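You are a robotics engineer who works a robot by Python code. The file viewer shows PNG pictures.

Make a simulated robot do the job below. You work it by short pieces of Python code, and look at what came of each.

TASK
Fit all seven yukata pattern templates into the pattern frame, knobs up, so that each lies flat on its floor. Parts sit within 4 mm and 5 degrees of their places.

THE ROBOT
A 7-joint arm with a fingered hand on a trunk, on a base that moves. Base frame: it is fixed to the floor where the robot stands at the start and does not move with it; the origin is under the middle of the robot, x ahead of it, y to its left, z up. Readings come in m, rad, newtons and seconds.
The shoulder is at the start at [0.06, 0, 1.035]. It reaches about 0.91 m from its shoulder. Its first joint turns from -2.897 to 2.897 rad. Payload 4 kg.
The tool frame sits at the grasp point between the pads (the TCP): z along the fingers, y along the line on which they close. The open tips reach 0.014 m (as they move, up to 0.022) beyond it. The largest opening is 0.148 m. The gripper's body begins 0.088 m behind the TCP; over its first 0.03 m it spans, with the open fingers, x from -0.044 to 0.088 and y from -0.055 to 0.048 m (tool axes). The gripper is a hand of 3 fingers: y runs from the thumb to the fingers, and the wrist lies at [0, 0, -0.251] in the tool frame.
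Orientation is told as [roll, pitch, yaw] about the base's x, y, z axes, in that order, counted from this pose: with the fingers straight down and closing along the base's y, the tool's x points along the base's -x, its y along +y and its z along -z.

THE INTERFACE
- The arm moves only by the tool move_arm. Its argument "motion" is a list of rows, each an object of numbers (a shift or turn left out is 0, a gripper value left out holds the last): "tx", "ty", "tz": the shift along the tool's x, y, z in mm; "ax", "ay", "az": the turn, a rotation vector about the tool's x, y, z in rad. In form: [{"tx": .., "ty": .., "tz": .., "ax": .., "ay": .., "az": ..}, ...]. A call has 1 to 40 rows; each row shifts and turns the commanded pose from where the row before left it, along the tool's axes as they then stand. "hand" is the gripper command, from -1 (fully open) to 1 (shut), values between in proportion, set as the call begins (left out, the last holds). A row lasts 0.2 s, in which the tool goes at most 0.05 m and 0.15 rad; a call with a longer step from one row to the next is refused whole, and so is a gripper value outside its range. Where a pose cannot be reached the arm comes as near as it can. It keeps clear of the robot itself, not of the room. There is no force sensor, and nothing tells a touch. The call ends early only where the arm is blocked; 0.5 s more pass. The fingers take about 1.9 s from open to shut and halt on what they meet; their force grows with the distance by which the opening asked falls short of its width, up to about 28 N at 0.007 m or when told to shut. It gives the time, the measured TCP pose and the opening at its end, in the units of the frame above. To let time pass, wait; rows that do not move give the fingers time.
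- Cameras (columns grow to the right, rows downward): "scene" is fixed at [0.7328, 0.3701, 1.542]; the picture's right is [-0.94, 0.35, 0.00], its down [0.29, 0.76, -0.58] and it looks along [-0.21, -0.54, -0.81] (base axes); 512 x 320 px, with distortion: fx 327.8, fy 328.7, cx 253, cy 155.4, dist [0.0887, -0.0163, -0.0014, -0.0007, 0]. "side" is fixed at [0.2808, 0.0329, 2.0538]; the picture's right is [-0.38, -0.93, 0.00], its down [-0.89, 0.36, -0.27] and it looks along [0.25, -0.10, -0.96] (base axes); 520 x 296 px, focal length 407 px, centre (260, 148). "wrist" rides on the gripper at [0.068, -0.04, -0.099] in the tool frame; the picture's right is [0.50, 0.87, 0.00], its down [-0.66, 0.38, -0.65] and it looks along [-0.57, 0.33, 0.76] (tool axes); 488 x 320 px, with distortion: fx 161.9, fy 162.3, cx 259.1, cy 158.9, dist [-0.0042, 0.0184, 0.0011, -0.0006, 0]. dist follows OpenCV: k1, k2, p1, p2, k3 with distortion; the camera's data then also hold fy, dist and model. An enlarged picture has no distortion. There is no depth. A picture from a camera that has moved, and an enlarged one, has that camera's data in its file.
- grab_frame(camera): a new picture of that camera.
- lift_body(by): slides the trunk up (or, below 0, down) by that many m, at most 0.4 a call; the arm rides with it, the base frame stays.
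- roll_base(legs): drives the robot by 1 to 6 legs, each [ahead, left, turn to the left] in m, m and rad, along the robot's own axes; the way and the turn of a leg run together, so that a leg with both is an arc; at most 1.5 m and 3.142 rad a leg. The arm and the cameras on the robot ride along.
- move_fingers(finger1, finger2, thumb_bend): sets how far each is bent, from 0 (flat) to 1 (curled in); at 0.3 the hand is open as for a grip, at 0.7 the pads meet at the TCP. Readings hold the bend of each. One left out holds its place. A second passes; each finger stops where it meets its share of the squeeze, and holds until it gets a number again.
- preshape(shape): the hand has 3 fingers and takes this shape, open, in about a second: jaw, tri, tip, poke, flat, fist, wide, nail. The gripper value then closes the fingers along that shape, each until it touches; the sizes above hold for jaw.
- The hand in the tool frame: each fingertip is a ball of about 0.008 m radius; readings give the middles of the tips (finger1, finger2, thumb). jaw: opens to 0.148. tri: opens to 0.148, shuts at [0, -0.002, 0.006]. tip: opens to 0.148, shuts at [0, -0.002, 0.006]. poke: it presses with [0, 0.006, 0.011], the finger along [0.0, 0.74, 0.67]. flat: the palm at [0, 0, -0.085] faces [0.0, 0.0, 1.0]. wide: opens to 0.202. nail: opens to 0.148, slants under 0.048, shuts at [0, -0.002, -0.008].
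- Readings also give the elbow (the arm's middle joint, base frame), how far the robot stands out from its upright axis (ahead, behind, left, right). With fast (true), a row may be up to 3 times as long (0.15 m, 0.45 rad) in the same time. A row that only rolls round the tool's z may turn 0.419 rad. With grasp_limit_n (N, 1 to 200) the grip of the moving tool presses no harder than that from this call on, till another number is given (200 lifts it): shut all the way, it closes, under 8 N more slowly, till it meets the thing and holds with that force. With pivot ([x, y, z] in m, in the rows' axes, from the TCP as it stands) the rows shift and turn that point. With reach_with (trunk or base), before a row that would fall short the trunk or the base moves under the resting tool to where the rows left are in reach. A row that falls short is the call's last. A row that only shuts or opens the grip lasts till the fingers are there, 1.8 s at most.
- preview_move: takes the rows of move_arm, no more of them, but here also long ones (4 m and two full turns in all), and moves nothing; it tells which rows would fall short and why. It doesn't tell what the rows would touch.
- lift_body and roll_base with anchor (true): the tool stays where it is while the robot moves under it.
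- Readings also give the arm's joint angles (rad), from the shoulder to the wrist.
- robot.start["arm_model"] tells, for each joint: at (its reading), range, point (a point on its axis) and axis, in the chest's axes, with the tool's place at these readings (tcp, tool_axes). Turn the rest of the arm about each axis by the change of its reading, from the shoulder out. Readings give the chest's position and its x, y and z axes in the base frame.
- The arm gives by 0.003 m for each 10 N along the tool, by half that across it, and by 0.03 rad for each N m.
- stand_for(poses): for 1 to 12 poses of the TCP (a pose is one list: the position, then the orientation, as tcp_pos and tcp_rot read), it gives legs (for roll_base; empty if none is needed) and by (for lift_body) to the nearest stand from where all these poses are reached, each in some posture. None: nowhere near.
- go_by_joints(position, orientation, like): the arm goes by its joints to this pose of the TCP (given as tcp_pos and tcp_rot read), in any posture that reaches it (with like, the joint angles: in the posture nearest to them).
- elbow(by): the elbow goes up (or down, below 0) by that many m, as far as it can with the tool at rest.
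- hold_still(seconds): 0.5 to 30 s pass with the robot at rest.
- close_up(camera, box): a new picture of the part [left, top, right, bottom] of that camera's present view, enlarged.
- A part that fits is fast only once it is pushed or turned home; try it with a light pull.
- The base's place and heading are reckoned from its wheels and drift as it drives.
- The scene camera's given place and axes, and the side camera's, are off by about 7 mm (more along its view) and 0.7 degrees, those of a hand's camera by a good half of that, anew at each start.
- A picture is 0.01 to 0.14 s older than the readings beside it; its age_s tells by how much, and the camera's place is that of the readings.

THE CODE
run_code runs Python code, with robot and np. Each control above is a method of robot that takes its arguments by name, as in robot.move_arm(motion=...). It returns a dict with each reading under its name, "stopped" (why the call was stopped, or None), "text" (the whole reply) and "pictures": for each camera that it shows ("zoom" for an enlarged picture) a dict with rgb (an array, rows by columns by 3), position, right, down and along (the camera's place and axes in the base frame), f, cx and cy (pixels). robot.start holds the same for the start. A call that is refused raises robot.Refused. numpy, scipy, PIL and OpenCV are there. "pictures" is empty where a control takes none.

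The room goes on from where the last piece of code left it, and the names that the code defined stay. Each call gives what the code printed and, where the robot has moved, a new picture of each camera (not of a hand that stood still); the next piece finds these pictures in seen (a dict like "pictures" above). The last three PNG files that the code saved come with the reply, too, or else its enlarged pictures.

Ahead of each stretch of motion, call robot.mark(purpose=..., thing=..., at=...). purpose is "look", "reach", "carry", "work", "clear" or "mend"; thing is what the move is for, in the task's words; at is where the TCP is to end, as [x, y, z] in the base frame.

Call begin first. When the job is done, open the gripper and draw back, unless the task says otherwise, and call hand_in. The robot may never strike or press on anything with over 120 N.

Request:
begin()

```text
The code runs in /workdir/runs/start0.
clock: 0.0
tcp_pos: [0.2475, -0.2291, 1.0455]
tcp_rot: [0.001, -0.001, 0.0]
finger_gap: 0.148
shape: jaw
bend: [0.3, 0.3, 0.3]
fingertips: [[0.0707, 0.0397, 0.0059], [-0.0707, 0.041, 0.0068], [0.0005, -0.0817, 0.0062]]
joint angles: [0.305, -0.192, -0.504, 2.087, -0.098, 1.225, -2.339]
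elbow: [0.0233, -0.0074, 1.3708]
trunk travel left (down, up): [-0.47, 0.12]
robot x, y, heading: [-0.0016, -0.0001, -0.001]
stands out: [0.331, 0.285, 0.317, 0.32]
chest position: [-0.0001, -0.0003, 1.0346]
chest axes: [[1.0, 0.0, 0.0], [0.0, 1.0, 0.0], [0.0, 0.0, 1.0]]
at 0 s; pictures: scene, wrist, side
```

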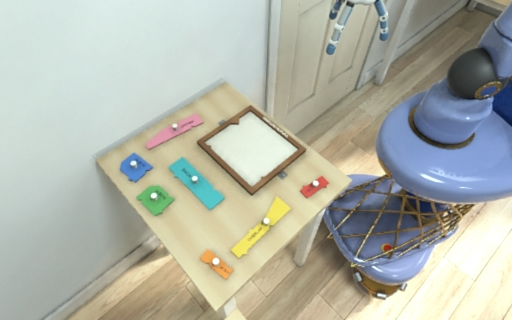

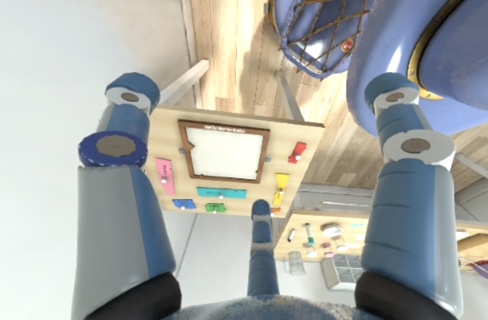

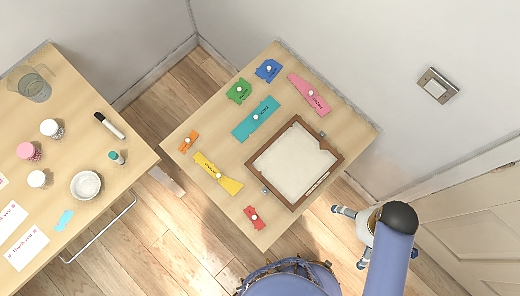

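```python
import json, pickle
from PIL import Image
print({k:(v if k!='pictures' else None) for k,v in robot.start.items()})
for k,p in robot.start['pictures'].items():
    print(k,{a:b for a,b in p.items() if a!='rgb'})
r=robot.close_up(camera='side',box=[160,30,390,260])
print({a:b for a,b in r['pictures']['zoom'].items() if a!='rgb'}, r['pictures']['zoom']['rgb'].shape, r['text'])
r=robot.close_up(camera='scene',box=[90,70,360,320])
```

```text
{'stopped': None, 'text': 'clock: 0.0\ntcp_pos: [0.2475, -0.2291, 1.0455]\ntcp_rot: [0.001, -0.001, 0.0]\nfinger_gap: 0.148\nshape: jaw\nbend: [0.3, 0.3, 0.3]\nfingertips: [[0.0707, 0.0397, 0.0059], [-0.0707, 0.041, 0.0068], [0.0005, -0.0817, 0.0062]]\njoint angles: [0.305, -0.192, -0.504, 2.087, -0.098, 1.225, -2.339]\nelbow: [0.0233, -0.0074, 1.3708]\ntrunk travel left (down, up): [-0.47, 0.12]\nrobot x, y, heading: [-0.0016, -0.0001, -0.001]\nstands out: [0.331, 0.285, 0.317, 0.32]\nchest position: [-0.0001, -0.0003, 1.0346]\nchest axes: [[1.0, 0.0, 0.0], [0.0, 1.0, 0.0], [0.0, 0.0, 1.0]]', 'clock': 0.0, 'tcp_pos': [0.2475, -0.2291, 1.0455], 'tcp_rot': [0.001, -0.001, 0.0], 'finger_gap': 0.148, 'shape': 'jaw', 'bend': [0.3, 0.3, 0.3], 'fingertips': [[0.0707, 0.0397, 0.0059], [-0.0707, 0.041, 0.0068], [0.0005, -0.0817, 0.0062]], 'joint angles': [0.305, -0.192, -0.504, 2.087, -0.098, 1.225, -2.339], 'elbow': [0.0233, -0.0074, 1.3708], 'trunk travel left (down, up)': [-0.47, 0.12], 'robot x, y, heading': [-0.0016, -0.0001, -0.001], 'stands out': [0.331, 0.285, 0.317, 0.32], 'chest position': [-0.0001, -0.0003, 1.0346], 'chest axes': [[1.0, 0.0, 0.0], [0.0, 1.0, 0.0], [0.0, 0.0, 1.0]], 'pictures': None, 'arm_model': {'at': [0.30578, -0.19216, -0.5037, 2.08689, -0.09809, 1.22505, -2.33909], 'range': [[-2.86234, 2.86234], [-1.46608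, 2.05949], [-2.56563, 2.56563], [0.03491, 2.56563], [-2.86234, 2.86234], [-2.00713, 2.00713], [-3.00197, 3.00197]], 'point': [[0.06, 0.0, -0.1617], [0.06, 0.0, 0.0002], [0.0416, 0.0058, 0.0993], [0.0234, -0.0069, 0.3367], [0.0998, -0.0857, 0.3358], [0.2485, -0.2295, 0.2613], [0.2485, -0.2295, 0.1913]], 'axis': [[0.0, 0.0, -1.0], [0.301, 0.9536, 0.0], [-0.1821, 0.0575, 0.9816], [0.7154, 0.6926, 0.0922], [0.6766, -0.6538, -0.3389], [0.6949, 0.7191, 0.0], [-0.0001, 0.0, -1.0]], 'slides': [False, False, False, False, False, False, False], 'tcp': [0.2485, -0.2295, 0.0106], 'tool_axes': [[-1.0, -0.0001, 0.0001], [-0.0001, 1.0, 0.0], [-0.0001, 0.0, -1.0]]}}
scene {'position': array([0.7328, 0.3701, 1.542 ]), 'right': array([-0.9354,  0.3535,  0.    ]), 'down': array([ 0.2878,  0.7616, -0.5807]), 'along': array([-0.2053, -0.5432, -0.8141]), 'f': 327.8, 'cx': 253.0, 'cy': 155.4, 'fy': 328.7, 'dist': array([ 0.0887, -0.0163, -0.0014, -0.0007,  0.    ]), 'model': 'radial', 'age_s': 0.09}
wrist {'position': array([ 0.1797, -0.2683,  1.1437]), 'right': array([-4.996e-01,  8.663e-01,  2.000e-04]), 'down': array([0.656 , 0.3782, 0.6531]), 'along': array([ 0.5657,  0.3264, -0.7573]), 'f': 161.9, 'cx': 259.1, 'cy': 158.9, 'fy': 162.3, 'dist': array([-0.0042,  0.0184,  0.0011, -0.0006,  0.    ]), 'model': 'radial', 'age_s': 0.037}
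side {'position': array([0.2808, 0.0329, 2.0538]), 'right': array([-0.3781, -0.9258,  0.    ]), 'down': array([-0.8921,  0.3643, -0.2674]), 'along': array([ 0.2476, -0.1011, -0.9636]), 'f': 406.6, 'cx': 260.0, 'cy': 148.0, 'age_s': 0.092}
{'position': array([0.2808, 0.0329, 2.0538]), 'right': array([-0.3781, -0.9258,  0.    ]), 'down': array([-0.8921,  0.3643, -0.2674]), 'along': array([ 0.2476, -0.1011, -0.9636]), 'f': 523.3, 'cx': 240.7, 'cy': 151.9, 'age_s': 0.092} (296, 520, 3) 1.29 times; it has an f, cx and cy of its own
at 0 s; pictures: 002_zoom.png, 003_zoom.png
```

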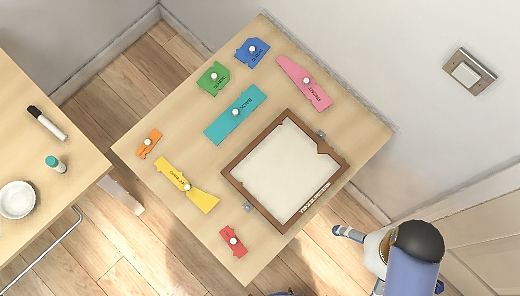

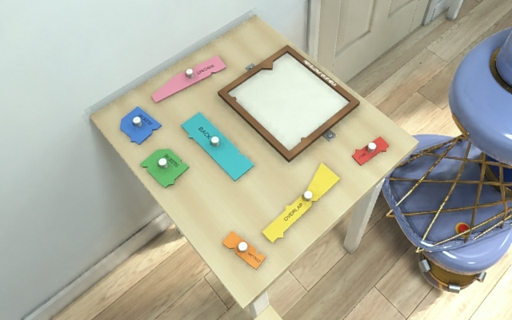

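```python
import cv2
def zoom(cam,box):
    return robot.close_up(camera=cam,box=[float(b) for b in box])['pictures']['zoom']
def mosaic(cam,x0,y0,x1,y1,K=6):
    p0=robot.start['pictures'][cam]; H,W=p0['rgb'].shape[:2]
    w,h=W/K,H/K
    tiles=[]
    for y in np.arange(y0,y1,h*0.9):
        for x in np.arange(x0,x1,w*0.9):
            tiles.append(zoom(cam,[x,y,x+w,y+h]))
    return tiles
T_side=mosaic('side',165,45,360,245)
print(len(T_side))
for t in T_side[:4]: print({a:b for a,b in t.items() if a!='rgb'})
T_scene=mosaic('scene',110,95,345,290)
print(len(T_scene))
for t in T_scene[:4]: print({a:b for a,b in t.items() if a!='rgb'})
```

```text
15
{'position': array([0.2808, 0.0329, 2.0538]), 'right': array([-0.3781, -0.9258,  0.    ]), 'down': array([-0.8921,  0.3643, -0.2674]), 'along': array([ 0.2476, -0.1011, -0.9636]), 'f': 2438.8, 'cx': 569.8, 'cy': 617.9, 'age_s': 0.092}
{'position': array([0.2808, 0.0329, 2.0538]), 'right': array([-0.3781, -0.9258,  0.    ]), 'down': array([-0.8921,  0.3643, -0.2674]), 'along': array([ 0.2476, -0.1011, -0.9636]), 'f': 2438.8, 'cx': 102.0, 'cy': 617.9, 'age_s': 0.092}
{'position': array([0.2808, 0.0329, 2.0538]), 'right': array([-0.3781, -0.9258,  0.    ]), 'down': array([-0.8921,  0.3643, -0.2674]), 'along': array([ 0.2476, -0.1011, -0.9636]), 'f': 2438.8, 'cx': -365.9, 'cy': 617.9, 'age_s': 0.092}
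{'position': array([0.2808, 0.0329, 2.0538]), 'right': array([-0.3781, -0.9258,  0.    ]), 'down': array([-0.8921,  0.3643, -0.2674]), 'along': array([ 0.2476, -0.1011, -0.9636]), 'f': 2438.8, 'cx': 569.8, 'cy': 351.6, 'age_s': 0.092}
Traceback (most recent call last):
  File "code2", line 16, in <module>
    T_scene=mosaic('scene',110,95,345,290)
  File "code2", line 11, in mosaic
    tiles.append(zoom(cam,[x,y,x+w,y+h]))
                 ~~~~^^^^^^^^^^^^^^^^^^^
  File "code2", line 4, in zoom
    return robot.close_up(camera=cam,box=[float(b) for b in box])['pictures']['zoom']
           ~~~~~~~~~~~~~~^^^^^^^^^^^^^^^^^^^^^^^^^^^^^^^^^^^^^^^^
Refused: 340.3333333333333 is not a number from 0 to 320
at 0 s; pictures: 032_zoom.png, 033_zoom.png, 034_zoom.png
```

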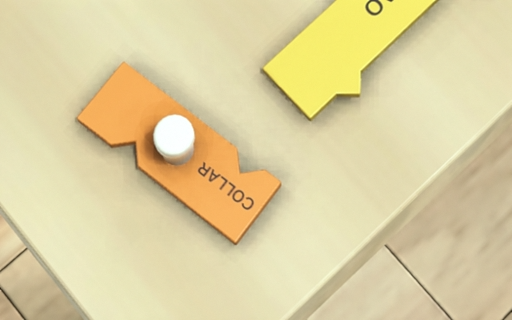

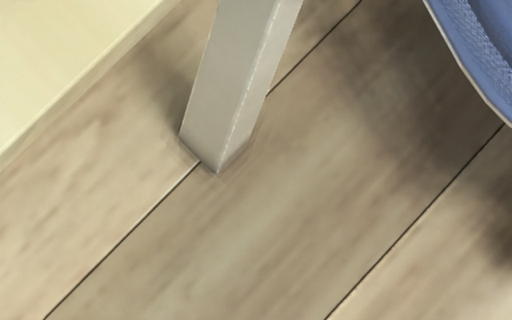

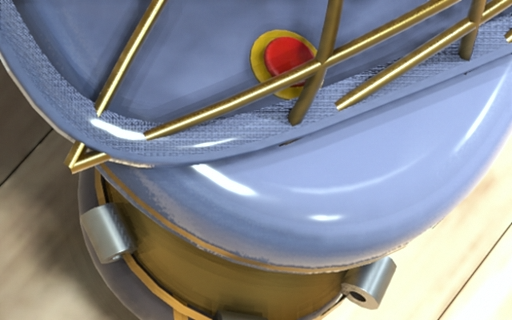

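```python
def mosaic(cam,x0,y0,x1,y1,K=6):
    p0=robot.start['pictures'][cam]; H,W=p0['rgb'].shape[:2]
    w,h=W/K,H/K
    tiles=[]
    for y in np.arange(y0,y1-h*0.1,h*0.9):
        for x in np.arange(x0,x1-w*0.1,w*0.9):
            x_=min(x,W-w-0.01); y_=min(y,H-h-0.01)
            tiles.append(zoom(cam,[x_,y_,x_+w,y_+h]))
    return tiles
def stitch(tiles):
    f=np.median([t['f'] for t in tiles])
    H,W=tiles[0]['rgb'].shape[:2]
    cx=max(t['cx']*f/t['f'] for t in tiles); cy=max(t['cy']*f/t['f'] for t in tiles)
    WW=int(max(cx+(W-t['cx'])*f/t['f'] for t in tiles))+1; HH=int(max(cy+(H-t['cy'])*f/t['f'] for t in tiles))+1
    acc=np.zeros((HH,WW,3),np.float32); ws=np.zeros((HH,WW),np.float32)
    wx=np.minimum(np.arange(W)+1,W-np.arange(W)); wy=np.minimum(np.arange(H)+1,H-np.arange(H))
    wt=np.minimum(np.minimum(wx[None,:],wy[:,None]),20).astype(np.float32)
    for t in tiles:
        s=f/t['f']
        M=np.array([[s,0,cx-s*t['cx']],[0,s,cy-s*t['cy']]])
        w=cv2.warpAffine(wt,M,(WW,HH))
        acc+=cv2.warpAffine(t['rgb'].astype(np.float32),M,(WW,HH),flags=cv2.INTER_CUBIC,borderMode=cv2.BORDER_REPLICATE)*w[...,None]; ws+=w
    out={k:v for k,v in tiles[0].items()}
    out.update(rgb=np.clip(acc/np.maximum(ws,1e-6)[...,None],0,255).astype(np.uint8),f=f,cx=cx,cy=cy)
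    return out
T_scene=mosaic('scene',110,95,345,290)
print([(t['f'],t['cx'],t['cy'],t.get('fy'),t['along'].round(4)) for t in T_scene])
S_side=stitch(T_side); S_scene=stitch(T_scene)
Image.fromarray(S_side['rgb']).save('side_big.png'); Image.fromarray(S_scene['rgb']).save('scene_big.png')
print(S_side['rgb'].shape,S_scene['rgb'].shape)
```

```text
[(1982.2, 854.3, 361.5, None, array([-0.2053, -0.5432, -0.8141])), (1973.5, 396.9, 361.6, None, array([-0.2053, -0.5432, -0.8141])), (1976.2, -63.1, 361.8, None, array([-0.2053, -0.5432, -0.8141])), (1982.2, 854.8, 74.3, None, array([-0.2053, -0.5432, -0.8141])), (1973.2, 396.9, 74.5, None, array([-0.2053, -0.5432, -0.8141])), (1973.2, -62.7, 74.5, None, array([-0.2053, -0.5432, -0.8141])), (1979.2, 852.9, -211.1, None, array([-0.2053, -0.5432, -0.8141])), (1975.4, 396.9, -212.4, None, array([-0.2053, -0.5432, -0.8141])), (1982.2, -63.6, -213.5, None, array([-0.2053, -0.5432, -0.8141])), (1991.4, 853.7, -497.1, None, array([-0.2053, -0.5432, -0.8141])), (1983.0, 396.9, -497.9, None, array([-0.2053, -0.5432, -0.8141])), (1990.6, -63.9, -499.8, None, array([-0.2053, -0.5432, -0.8141]))]
(1362, 1456, 3) (1180, 1432, 3)
at 0 s; pictures: side_big.png, scene_big.png
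```

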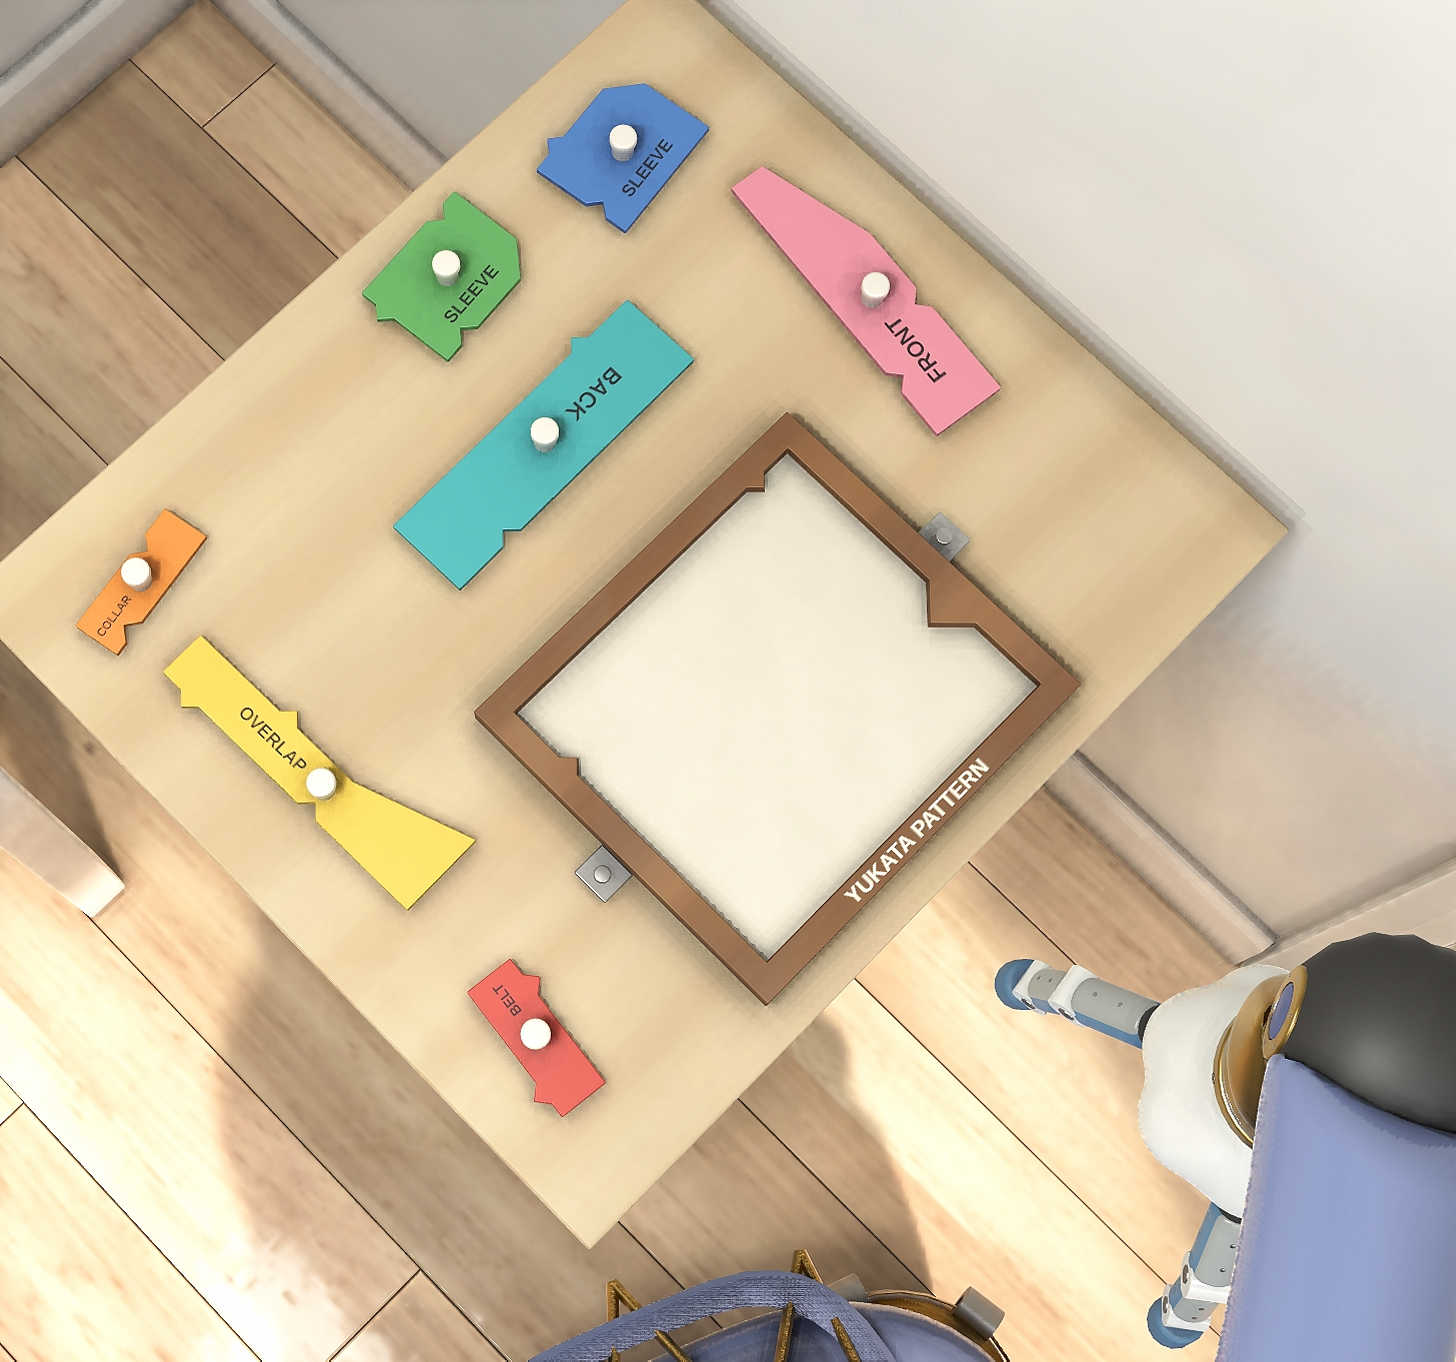

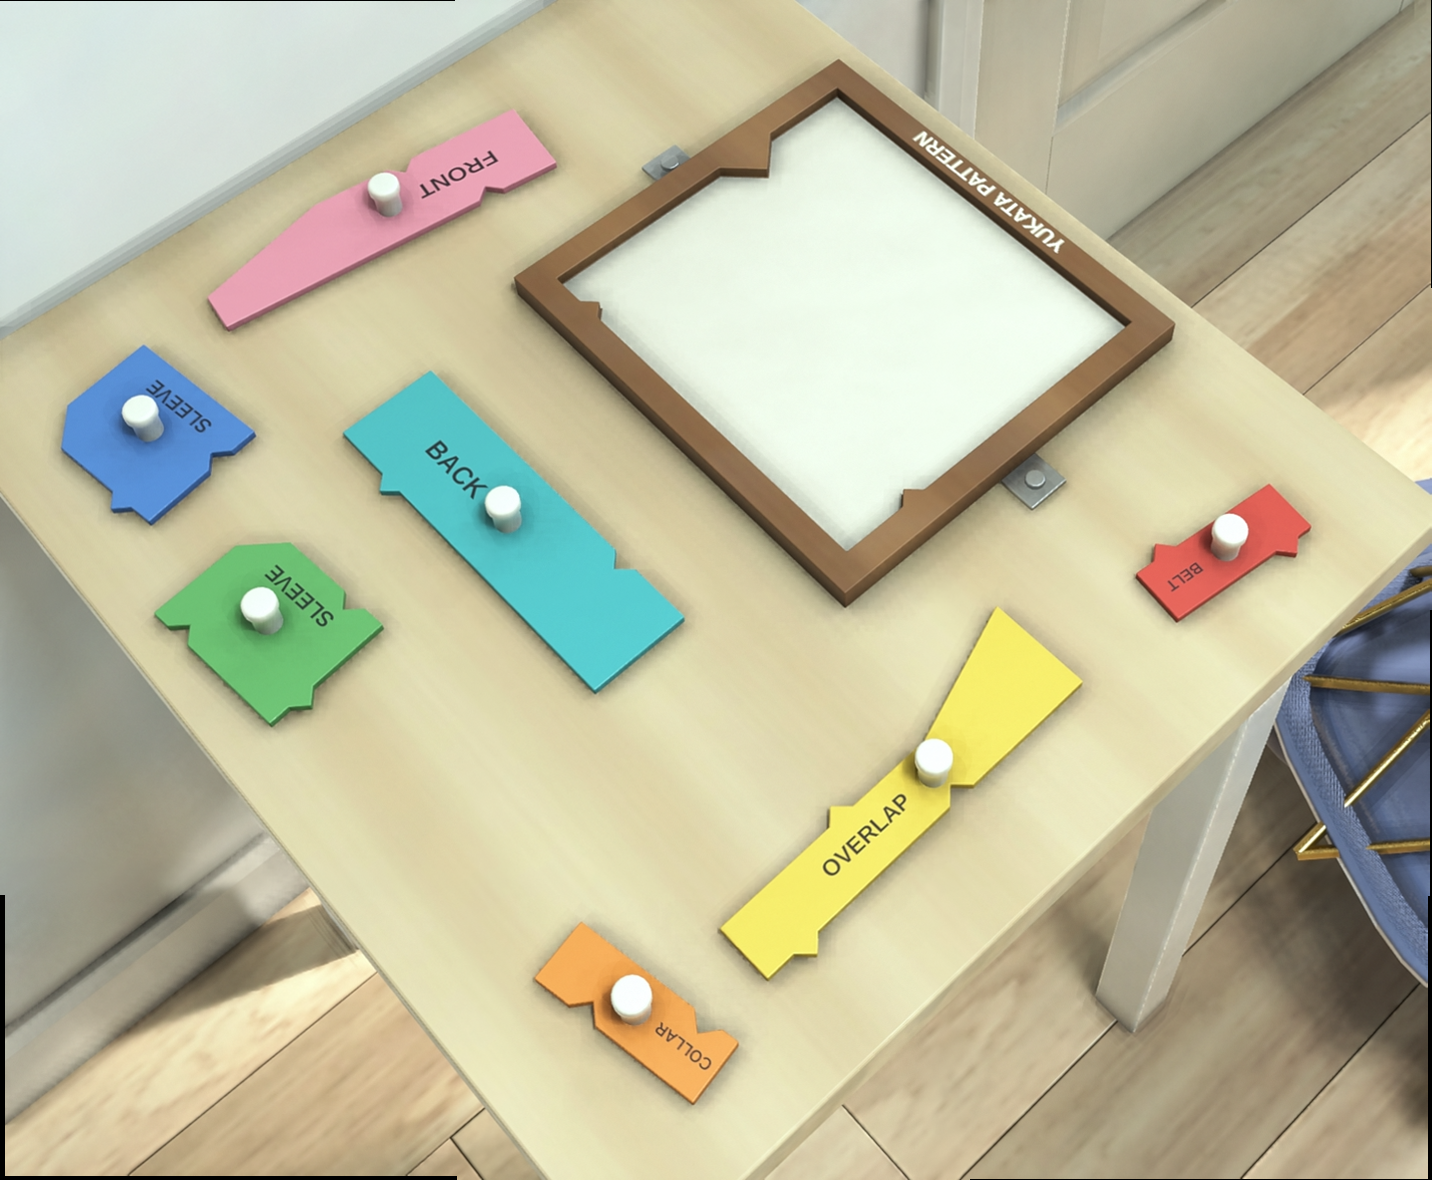

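```python
T_w=mosaic('wrist',145,105,320,220)
S_w=stitch(T_w)
Image.fromarray(S_w['rgb']).save('wrist_big.png')
print({a:b for a,b in S_w.items() if a!='rgb'},S_w['rgb'].shape)
T=mosaic('scene',310,0,420,70); S_sh=stitch(T)
Image.fromarray(S_sh['rgb']).save('scene_hand.png')
print({a:b for a,b in S_sh.items() if a!='rgb'},S_sh['rgb'].shape)
T=mosaic('side',320,190,440,290); S_dh=stitch(T)
Image.fromarray(S_dh['rgb']).save('side_hand.png')
print({a:b for a,b in S_dh.items() if a!='rgb'},S_dh['rgb'].shape)
```

```text
{'position': array([ 0.1797, -0.2683,  1.1437]), 'right': array([-4.996e-01,  8.663e-01,  2.000e-04]), 'down': array([0.656 , 0.3782, 0.6531]), 'along': array([ 0.5657,  0.3264, -0.7573]), 'f': np.float64(973.2), 'cx': np.float64(683.1326100307061), 'cy': np.float64(324.6337897662926), 'age_s': 0.037} (897, 1366, 3)
{'position': array([0.7328, 0.3701, 1.542 ]), 'right': array([-0.9354,  0.3535,  0.    ]), 'down': array([ 0.2878,  0.7616, -0.5807]), 'along': array([-0.2053, -0.5432, -0.8141]), 'f': np.float64(1994.4499999999998), 'cx': np.float64(-339.0733693218568), 'cy': np.float64(922.0572864321607), 'age_s': 0.09} (607, 961, 3)
{'position': array([0.2808, 0.0329, 2.0538]), 'right': array([-0.3781, -0.9258,  0.    ]), 'down': array([-0.8921,  0.3643, -0.2674]), 'along': array([ 0.2476, -0.1011, -0.9636]), 'f': np.float64(2438.8), 'cx': np.float64(-359.9), 'cy': np.float64(-251.69999999999996), 'age_s': 0.092} (637, 988, 3)
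at 0 s; pictures: wrist_big.png, scene_hand.png, side_hand.png
```

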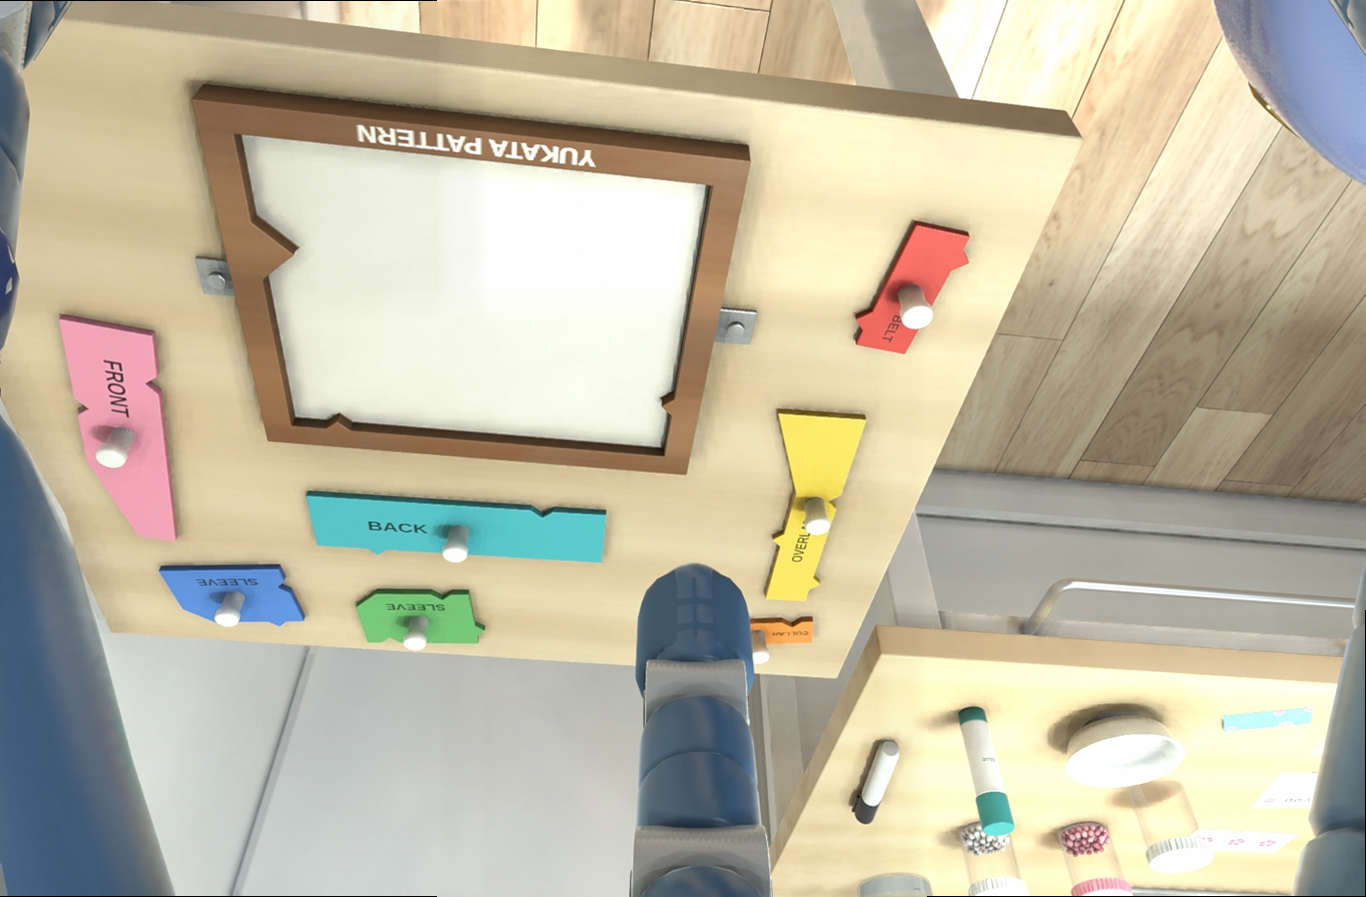

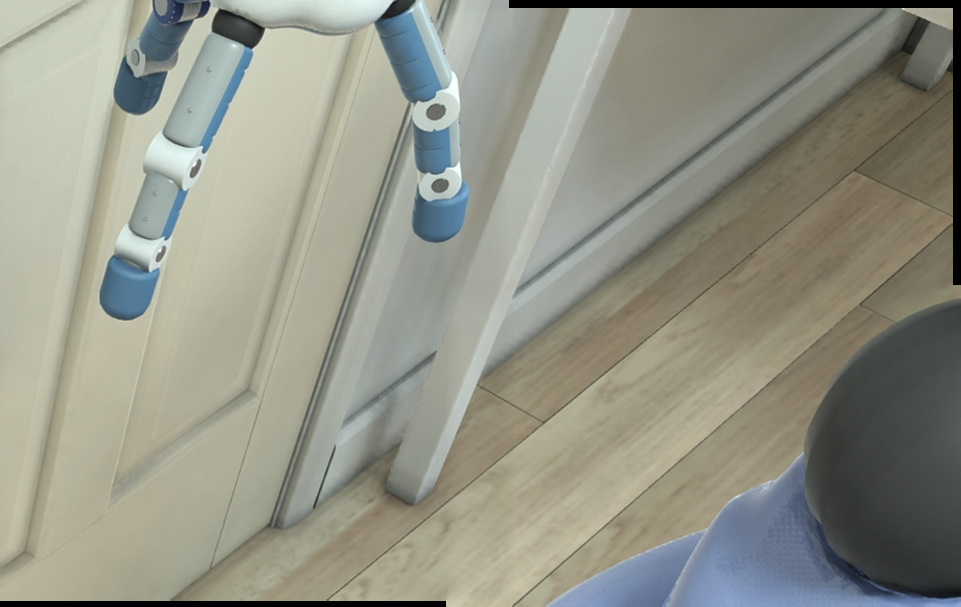

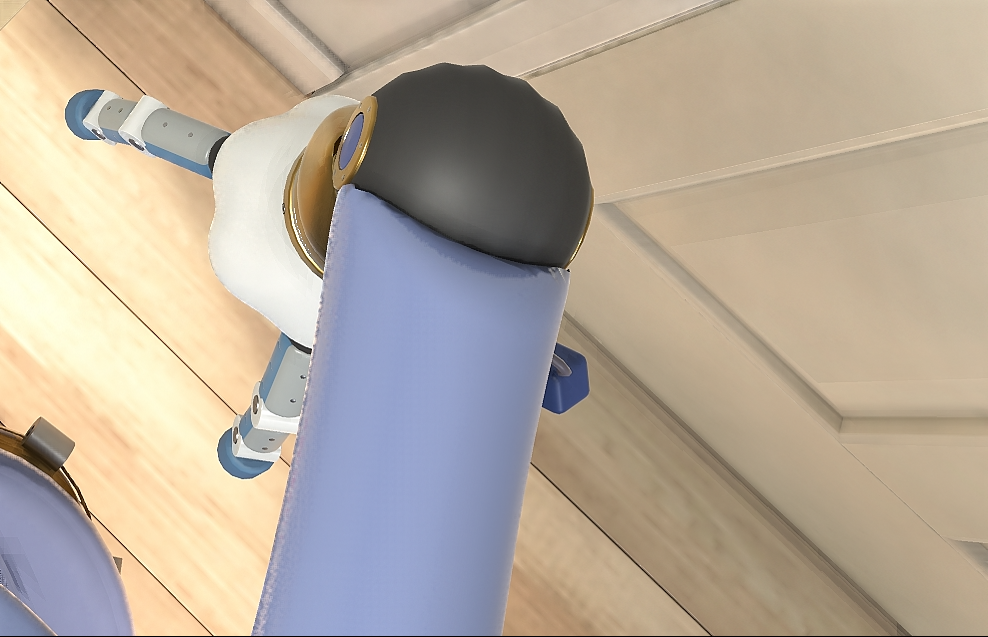

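```python
from scipy.optimize import least_squares
from scipy.spatial.transform import Rotation as Rot
def camR(p): 
    R=np.array([p['right'],p['down'],p['along']]).T
    u,s,vt=np.linalg.svd(R); return u@vt
def adj(p,d):
    q=dict(p); R=Rot.from_rotvec(d[3:6]).as_matrix()@camR(p)
    q['position']=p['position']+d[:3]; q['right'],q['down'],q['along']=R.T; return q
def proj(p,X):
    X=np.atleast_2d(X); c=(X-p['position'])@camR(p)
    return np.c_[p['cx']+p['f']*c[:,0]/c[:,2],p['cy']+p['f']*c[:,1]/c[:,2]]
def backp(p,uv,z):
    uv=np.atleast_2d(np.array(uv,float)); d=np.c_[(uv[:,0]-p['cx'])/p['f'],(uv[:,1]-p['cy'])/p['f'],np.ones(len(uv))]@camR(p).T
    t=(z-p['position'][2])/d[:,2]; return p['position']+d*t[:,None]
obs={ # name:(group, side, scene, wrist)
'A':('f',(787,412),(515,278),(268,441)),'B':('f',(1080,682),(838,59),(193,99)),'C':('f',(767,1004),(1175,324),(750,160)),'D':('f',(474,714),(846,594),(686,474)),
'a':('f',(788,450),(557,277),(291,425)),'b':('f',(1040,684),(838,89),(235,134)),'c':('f',(767,962),(1132,323),(712,186)),'d':('f',(514,711),(846,551),(665,456)),
'blue':('k',(623,138),(140,410),(227,616)),'green':('k',(446,264),(260,603),(414,640)),'back':('k',(544,431),(503,501),(455,551)),'front':('k',(875,285),(383,186),(111,455)),
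'overlap':('k',(321,782),(934,757),(817,523)),'collar':('k',(136,572),(631,994),None),'belt':('k',(535,1033),(1230,530),(916,315)),
'b1':('p',(627,299),(343,433),(315,546)),'b2':('p',(694,358),(431,371),(306,494)),'b3':('p',(460,588),(684,617),(606,513)),'b4':('p',(393,526),(595,689),(602,562)),
'f1':('p',(1000,387),(516,109),(60,319)),'f2':('p',(937,433),(556,162),(154,334)),'f3':('p',(731,187),(228,327),(176,541)),
'o1':('p',(475,840),(997,606),(777,412)),'o2':('p',(408,909),(1082,682),(866,418)),'o3':('p',(163,671),(767,977),(806,601)),'o4':('p',(201,635),(720,929),(766,599)),
'r1':('p',(468,992),(1177,618),(905,353)),'r2':('p',(605,1082),(1270,484),(915,224)),
'c1':('p',(76,627),(738,1043),None),'c2':('p',(207,536),(582,922),None),'s1':('p',(709,127),(143,345),(160,568)),
}
names=list(obs); cams0=[S_side,S_scene,S_w]
zg={'f':0,'k':1,'p':2}
def res(x):
    cs=[adj(c,x[6*i:6*i+6]) for i,c in enumerate(cams0)]
    z=x[18:21]; r=[]
    for j,n in enumerate(names):
        X=np.r_[x[21+2*j:23+2*j],z[zg[obs[n][0]]]]
        for i in range(3):
            if obs[n][1+i] is not None: r+=list((proj(cs[i],X)[0]-obs[n][1+i])/1.0)
    for i,(sp,sr) in enumerate([(0.005,0.007),(0.005,0.007),(0.003,0.004)]):
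        r+=list(x[6*i:6*i+3]/sp)+list(x[6*i+3:6*i+6]/sr)
    return np.array(r)
x0=np.r_[np.zeros(18),0.75,0.75,0.75,np.concatenate([backp(S_side,obs[n][1],0.75)[0,:2] for n in names])]
s=least_squares(res,x0); x=s.x
print(np.round(x[:18].reshape(3,6),4),x[18:21],np.std(s.fun))
cov=np.linalg.inv(s.jac.T@s.jac); print(np.sqrt(np.diag(cov))[18:25])
for j,n in enumerate(names): print(n,x[21+2*j:23+2*j].round(4))
C_side,C_scene,C_w=[adj(c,x[6*i:6*i+6]) for i,c in enumerate(cams0)]
BA0=x.copy()
```

```text
[[-0.0042  0.0183 -0.006  -0.0209  0.0005 -0.0032]
 [-0.0037 -0.0022  0.008   0.0004  0.      0.0046]
 [ 0.0028 -0.0058 -0.0008  0.0041 -0.0039 -0.0032]] [0.75584155 0.76235429 0.74548663] 2.6854027049141473
[0.00401257 0.00398564 0.00405584 0.00331529 0.00299875 0.00287006
 0.00303258]
A [ 0.6743 -0.2727]
B [ 0.4682 -0.3581]
C [ 0.3729 -0.1288]
D [ 0.5789 -0.0435]
a [ 0.6538 -0.2648]
b [ 0.476  -0.3376]
c [ 0.3931 -0.1371]
d [ 0.5714 -0.064 ]
blue [ 0.8637 -0.2515]
green [ 0.8289 -0.127 ]
back [ 0.7132 -0.1406]
front [ 0.7239 -0.3496]
overlap [0.5727 0.0473]
collar [0.7228 0.0996]
belt [ 0.4044 -0.0087]
b1 [ 0.7763 -0.2178]
b2 [ 0.7274 -0.2388]
b3 [ 0.6506 -0.0635]
b4 [ 0.6988 -0.0424]
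f1 [ 0.6444 -0.3946]
f2 [ 0.6328 -0.3492]
f3 [ 0.8178 -0.3012]
o1 [ 0.5149 -0.0188]
o2 [0.4937 0.0295]
o3 [0.6687 0.1063]
o4 [0.6804 0.0802]
r1 [0.4401 0.0158]
r2 [ 0.368  -0.0339]
c1 [0.6952 0.1323]
c2 [0.7333 0.0574]
s1 [ 0.8588 -0.3046]
at 0 s; pictures: none, as the robot has not moved
```

```python
cs=[C_side,C_scene,C_w]
for j,n in enumerate(names):
    X=np.r_[x[21+2*j:23+2*j],x[18+zg[obs[n][0]]]]
    print(n,[ (proj(cs[i],X)[0]-obs[n][1+i]).round(1).tolist() if obs[n][1+i] else None for i in range(3)])
```

```text
A [[-0.3, -0.3], [-0.3, -0.6], [0.6, -0.6]]
B [[0.1, 1.6], [-0.4, 1.2], [-1.1, 0.5]]
C [[0.8, 0.0], [0.1, 0.2], [0.2, 0.5]]
D [[-1.1, -2.3], [1.4, -1.7], [1.1, 0.3]]
a [[0.5, -1.8], [0.9, 0.8], [0.4, -0.8]]
b [[0.3, 0.4], [-0.9, 0.4], [0.3, -0.4]]
c [[-0.3, 0.5], [-0.9, 0.1], [0.1, -0.6]]
d [[-1.1, -0.6], [1.3, -0.4], [-1.2, 0.1]]
blue [[0.3, -1.1], [0.7, 0.3], [0.3, -0.0]]
green [[-0.0, -2.3], [1.5, 0.0], [0.5, 0.1]]
back [[0.6, -1.2], [1.0, 0.9], [-0.2, -0.0]]
front [[0.8, -0.1], [-0.3, 0.8], [0.4, -0.5]]
overlap [[-1.3, -0.8], [0.8, -1.2], [-0.2, 0.2]]
collar [[-2.5, -3.5], [2.4, -1.6], None]
belt [[-0.2, 0.9], [-1.0, 1.1], [-0.6, -1.6]]
b1 [[-0.3, -1.4], [-0.1, -1.3], [2.1, -1.1]]
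b2 [[-0.5, 0.1], [0.2, -1.0], [0.1, 0.9]]
b3 [[-1.3, -0.9], [1.3, -1.5], [-0.2, 1.5]]
b4 [[-1.1, -1.7], [1.5, -0.6], [-0.4, 0.1]]
f1 [[0.3, 1.8], [-2.6, 0.6], [0.4, -1.6]]
f2 [[-0.1, 1.3], [-0.1, 0.7], [-1.2, 0.8]]
f3 [[-0.4, 0.6], [-0.8, -0.5], [0.3, -0.8]]
o1 [[-0.4, -0.4], [0.0, -1.1], [0.9, 0.6]]
o2 [[-2.2, 0.1], [0.5, -2.4], [-0.3, 1.1]]
o3 [[-3.3, -2.0], [1.9, -2.1], [-0.9, 0.1]]
o4 [[-3.9, -2.2], [1.6, -2.8], [-0.2, -0.1]]
r1 [[-1.5, 0.3], [0.4, -1.0], [-0.9, -0.1]]
r2 [[-0.2, 1.5], [-1.9, -0.3], [0.6, 0.0]]
c1 [[22.9, 16.0], [-10.9, 15.6], None]
c2 [[-3.9, -2.3], [1.6, -2.8], None]
s1 [[-0.7, -0.3], [1.1, -0.7], [-0.7, 2.0]]
at 0 s; pictures: none, as the robot has not moved
```

```python
obs['c1']=('p',(76,627),(694,1101),None)
s=least_squares(res,x0); x=s.x
print(np.round(x[:18].reshape(3,6),4),x[18:21],np.std(s.fun))
cov=np.linalg.inv(s.jac.T@s.jac); print(np.sqrt(np.diag(cov))[18:25])
C_side,C_scene,C_w=[adj(c,x[6*i:6*i+6]) for i,c in enumerate(cams0)]
BA0=x.copy(); P0={n:x[21+2*j:23+2*j].copy() for j,n in enumerate(names)}
zf,zk,zp=x[18:21]
for n in 'ABCDabcd': print(n,P0[n].round(4))
for a,b in ['AB','BC','CD','DA','ab','bc','cd','da','ac','bd']: d=P0[b]-P0[a]; print(a,b,np.linalg.norm(d).round(4),np.degrees(np.arctan2(d[1],d[0])).round(2))
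Fc=np.mean([P0[n] for n in 'abcd'],0)
d=(P0['a']-P0['b'])+(P0['d']-P0['c']); Fth=np.arctan2(d[1],d[0]); print(Fc,np.degrees(Fth))
# frame coords: u to the right (as seen from the robot), v away from the robot
def F2W(uv,Fc_=None,Fth_=None):
    c=Fc if Fc_ is None else Fc_; t=Fth if Fth_ is None else Fth_
    uv=np.atleast_2d(uv); ev=np.array([np.cos(t),np.sin(t)]); eu=np.array([np.sin(t),-np.cos(t)])
    return c+uv[:,:1]*eu+uv[:,1:2]*ev
def ortho(p,z,u0,u1,v0,v1,res=0.0004):
    us=np.arange(u0,u1,res); vs=np.arange(v1,v0,-res); U,V=np.meshgrid(us,vs)
    XY=F2W(np.c_[U.ravel(),V.ravel()]); uv=proj(p,np.c_[XY,np.full(len(XY),z)]).astype(np.float32)
    return cv2.remap(p['rgb'],uv[:,0].reshape(U.shape),uv[:,1].reshape(U.shape),cv2.INTER_CUBIC)
Image.fromarray(ortho(C_side,zp,-0.28,0.28,-0.14,0.38)).save('o_side.png')
Image.fromarray(ortho(C_scene,zp,-0.28,0.28,-0.14,0.38)).save('o_scene.png')
```

```text
[[-0.0013 -0.0014  0.0017 -0.0005  0.0031 -0.0047]
 [-0.0075  0.0017  0.0048  0.0003 -0.0032  0.0049]
 [ 0.0032 -0.0001 -0.0024  0.006  -0.0044 -0.0039]] [0.75540154 0.76265403 0.7450085 ] 0.6264457383392518
[0.00401165 0.00398136 0.00405512 0.00330613 0.00298192 0.00286266
 0.00301008]
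A [ 0.6735 -0.2666]
B [ 0.4677 -0.3516]
C [ 0.373  -0.1228]
D [ 0.579  -0.0378]
a [ 0.6531 -0.2587]
b [ 0.4755 -0.3311]
c [ 0.3933 -0.1311]
d [ 0.5714 -0.0583]
A B 0.2227 -157.58
B C 0.2476 112.47
C D 0.2228 22.41
D A 0.2476 -67.55
a b 0.1918 -157.81
b c 0.2163 112.35
c d 0.1924 22.23
d a 0.2165 -67.83
a c 0.2895 153.84
b d 0.2892 70.64
[ 0.52334404 -0.19479818] 22.21102134264011
at 0 s; pictures: o_side.png, o_scene.png
```

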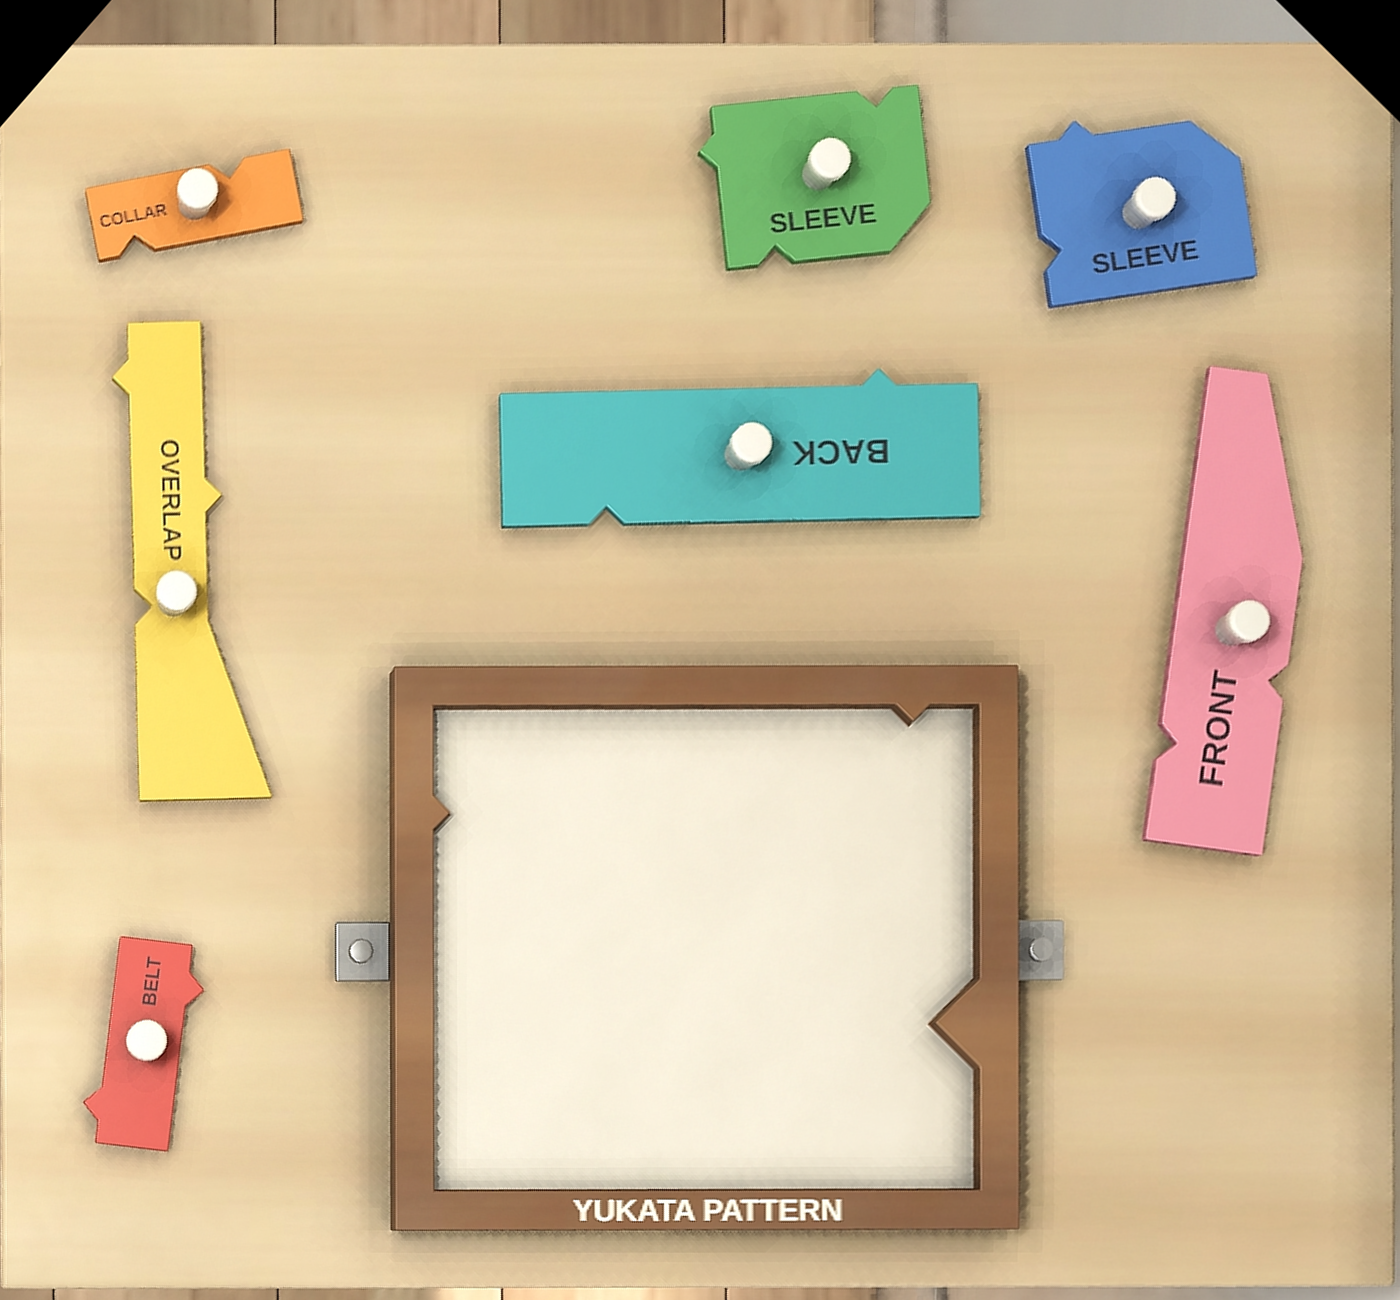

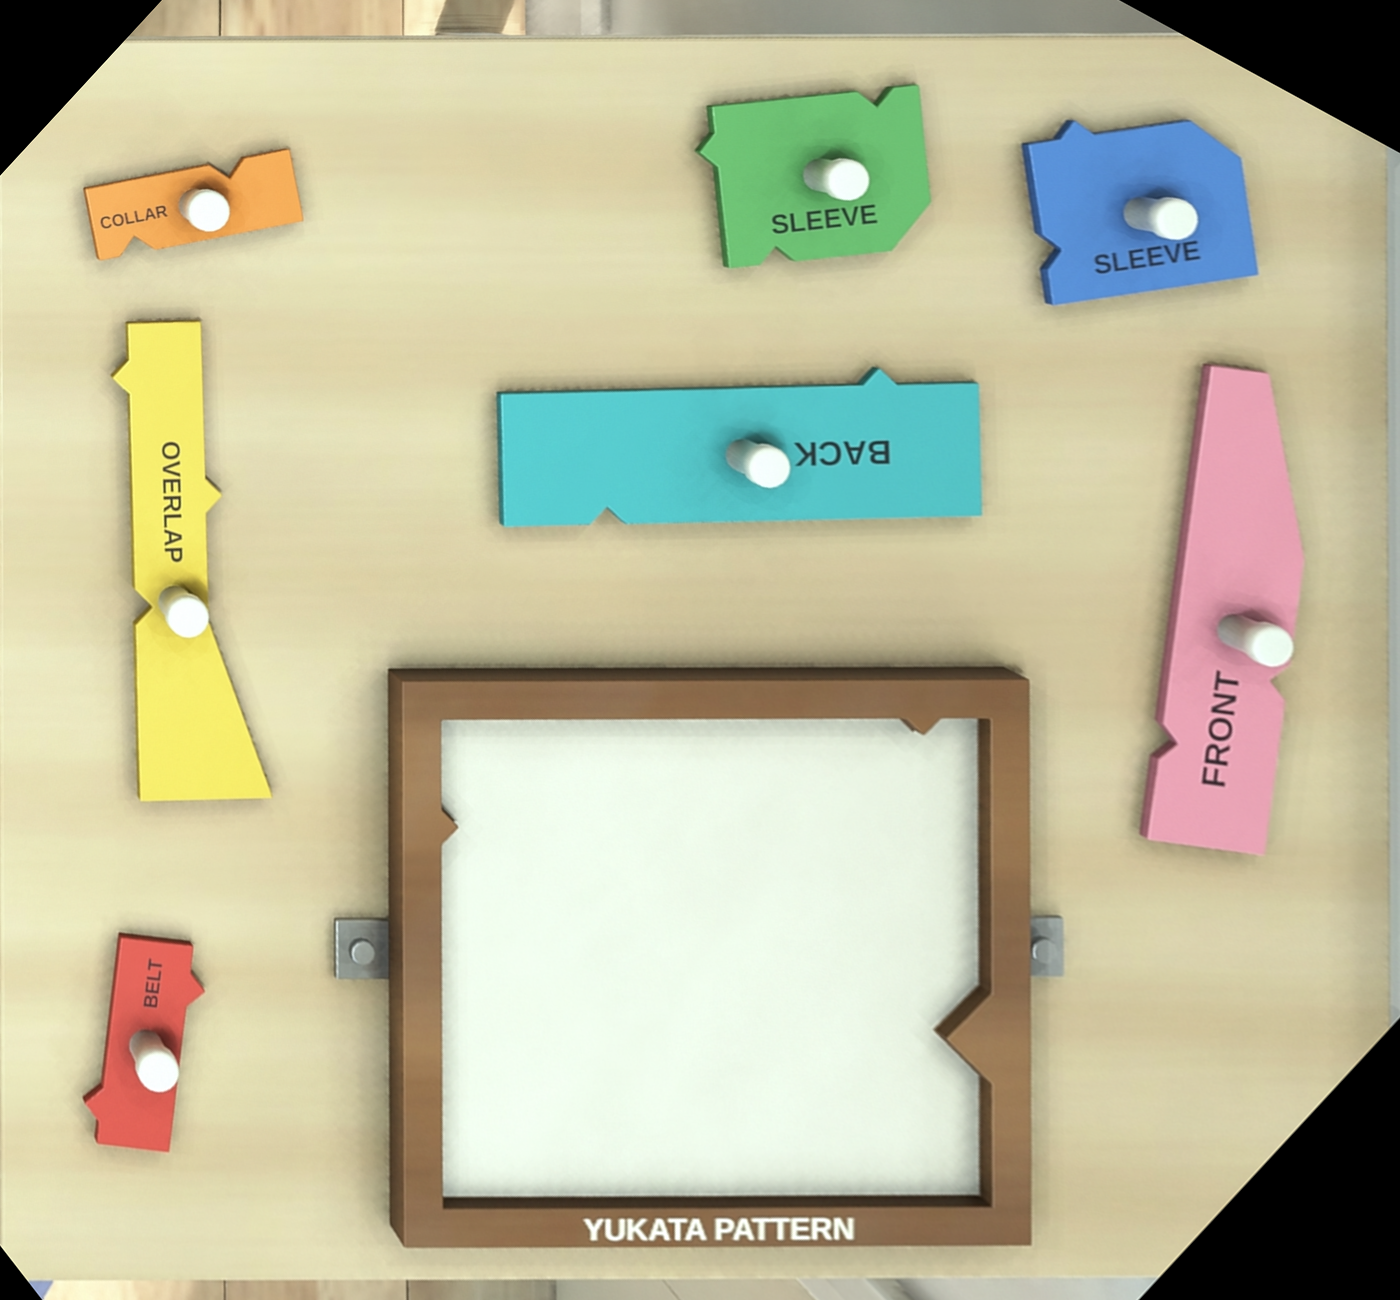

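```python
def W2F(xy):
    xy=np.atleast_2d(xy)[:,:2]-Fc; ev=np.array([np.cos(Fth),np.sin(Fth)]); eu=np.array([np.sin(Fth),-np.cos(Fth)])
    return np.c_[xy@eu,xy@ev]
for n in ['blue','green','back','front','overlap','collar','belt']: print(n,P0[n].round(4),W2F(P0[n]).round(4))
print(W2F([0,0]))
poses=[[*P0[n],0.765,0,0,0] for n in ['blue','green','back','front','overlap','collar','belt']]+[[*Fc,0.77,0,0,0]]
poses=[[float(a) for a in p] for p in poses]
try: print(robot.stand_for(poses=poses)['text'])
except Exception as e: print(e)
for p in poses:
    print(np.round(p,3),robot.stand_for(poses=[p])['text'])
T=mosaic('scene',270,0,512,320,K=3); S=stitch(T); S_robot_scene=S; Image.fromarray(S['rgb']).save('robot_scene.png')
T=mosaic('side',100,150,520,296,K=3); S=stitch(T); S_robot_side=S; Image.fromarray(S['rgb']).save('robot_side.png')
T=mosaic('wrist',100,0,488,150,K=3); S=stitch(T); S_robot_w=S; Image.fromarray(S['rgb']).save('robot_w.png')
```

```text
blue [ 0.8623 -0.2456] [[0.1752 0.2946]]
green [ 0.828  -0.1213] [[0.0472 0.3098]]
back [ 0.7126 -0.1348] [[0.016  0.1979]]
front [ 0.7226 -0.3431] [[0.2126 0.1284]]
overlap [0.5729 0.053 ] [[-0.2107  0.1396]]
collar [0.7227 0.105 ] [[-0.2022  0.2979]]
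belt [ 0.4047 -0.0029] [[-0.2225 -0.0373]]
[[-0.37817767 -0.41087342]]
legs: [[0.225, -0.3, 0.0]]
by: 0.0
[ 0.862 -0.246  0.765  0.     0.     0.   ] legs: [[0.225, -0.3, 0.0]]
by: 0.0
[ 0.828 -0.121  0.765  0.     0.     0.   ] legs: [[0.225, -0.3, 0.0]]
by: 0.0
[ 0.713 -0.135  0.765  0.     0.     0.   ] legs: [[0.15, -0.3, 0.0]]
by: 0.0
[ 0.723 -0.343  0.765  0.     0.     0.   ] legs: [[0.15, -0.3, 0.0]]
by: 0.0
[0.573 0.053 0.765 0.    0.    0.   ] legs: []
by: 0.0
[0.723 0.105 0.765 0.    0.    0.   ] legs: [[0.15, 0.225, 0.0]]
by: 0.0
[ 0.405 -0.003  0.765  0.     0.     0.   ] legs: []
by: 0.0
[ 0.523 -0.195  0.77   0.     0.     0.   ] legs: []
by: 0.0
at 0 s; pictures: scene, wrist, side, robot_scene.png, robot_side.png, robot_w.png
```

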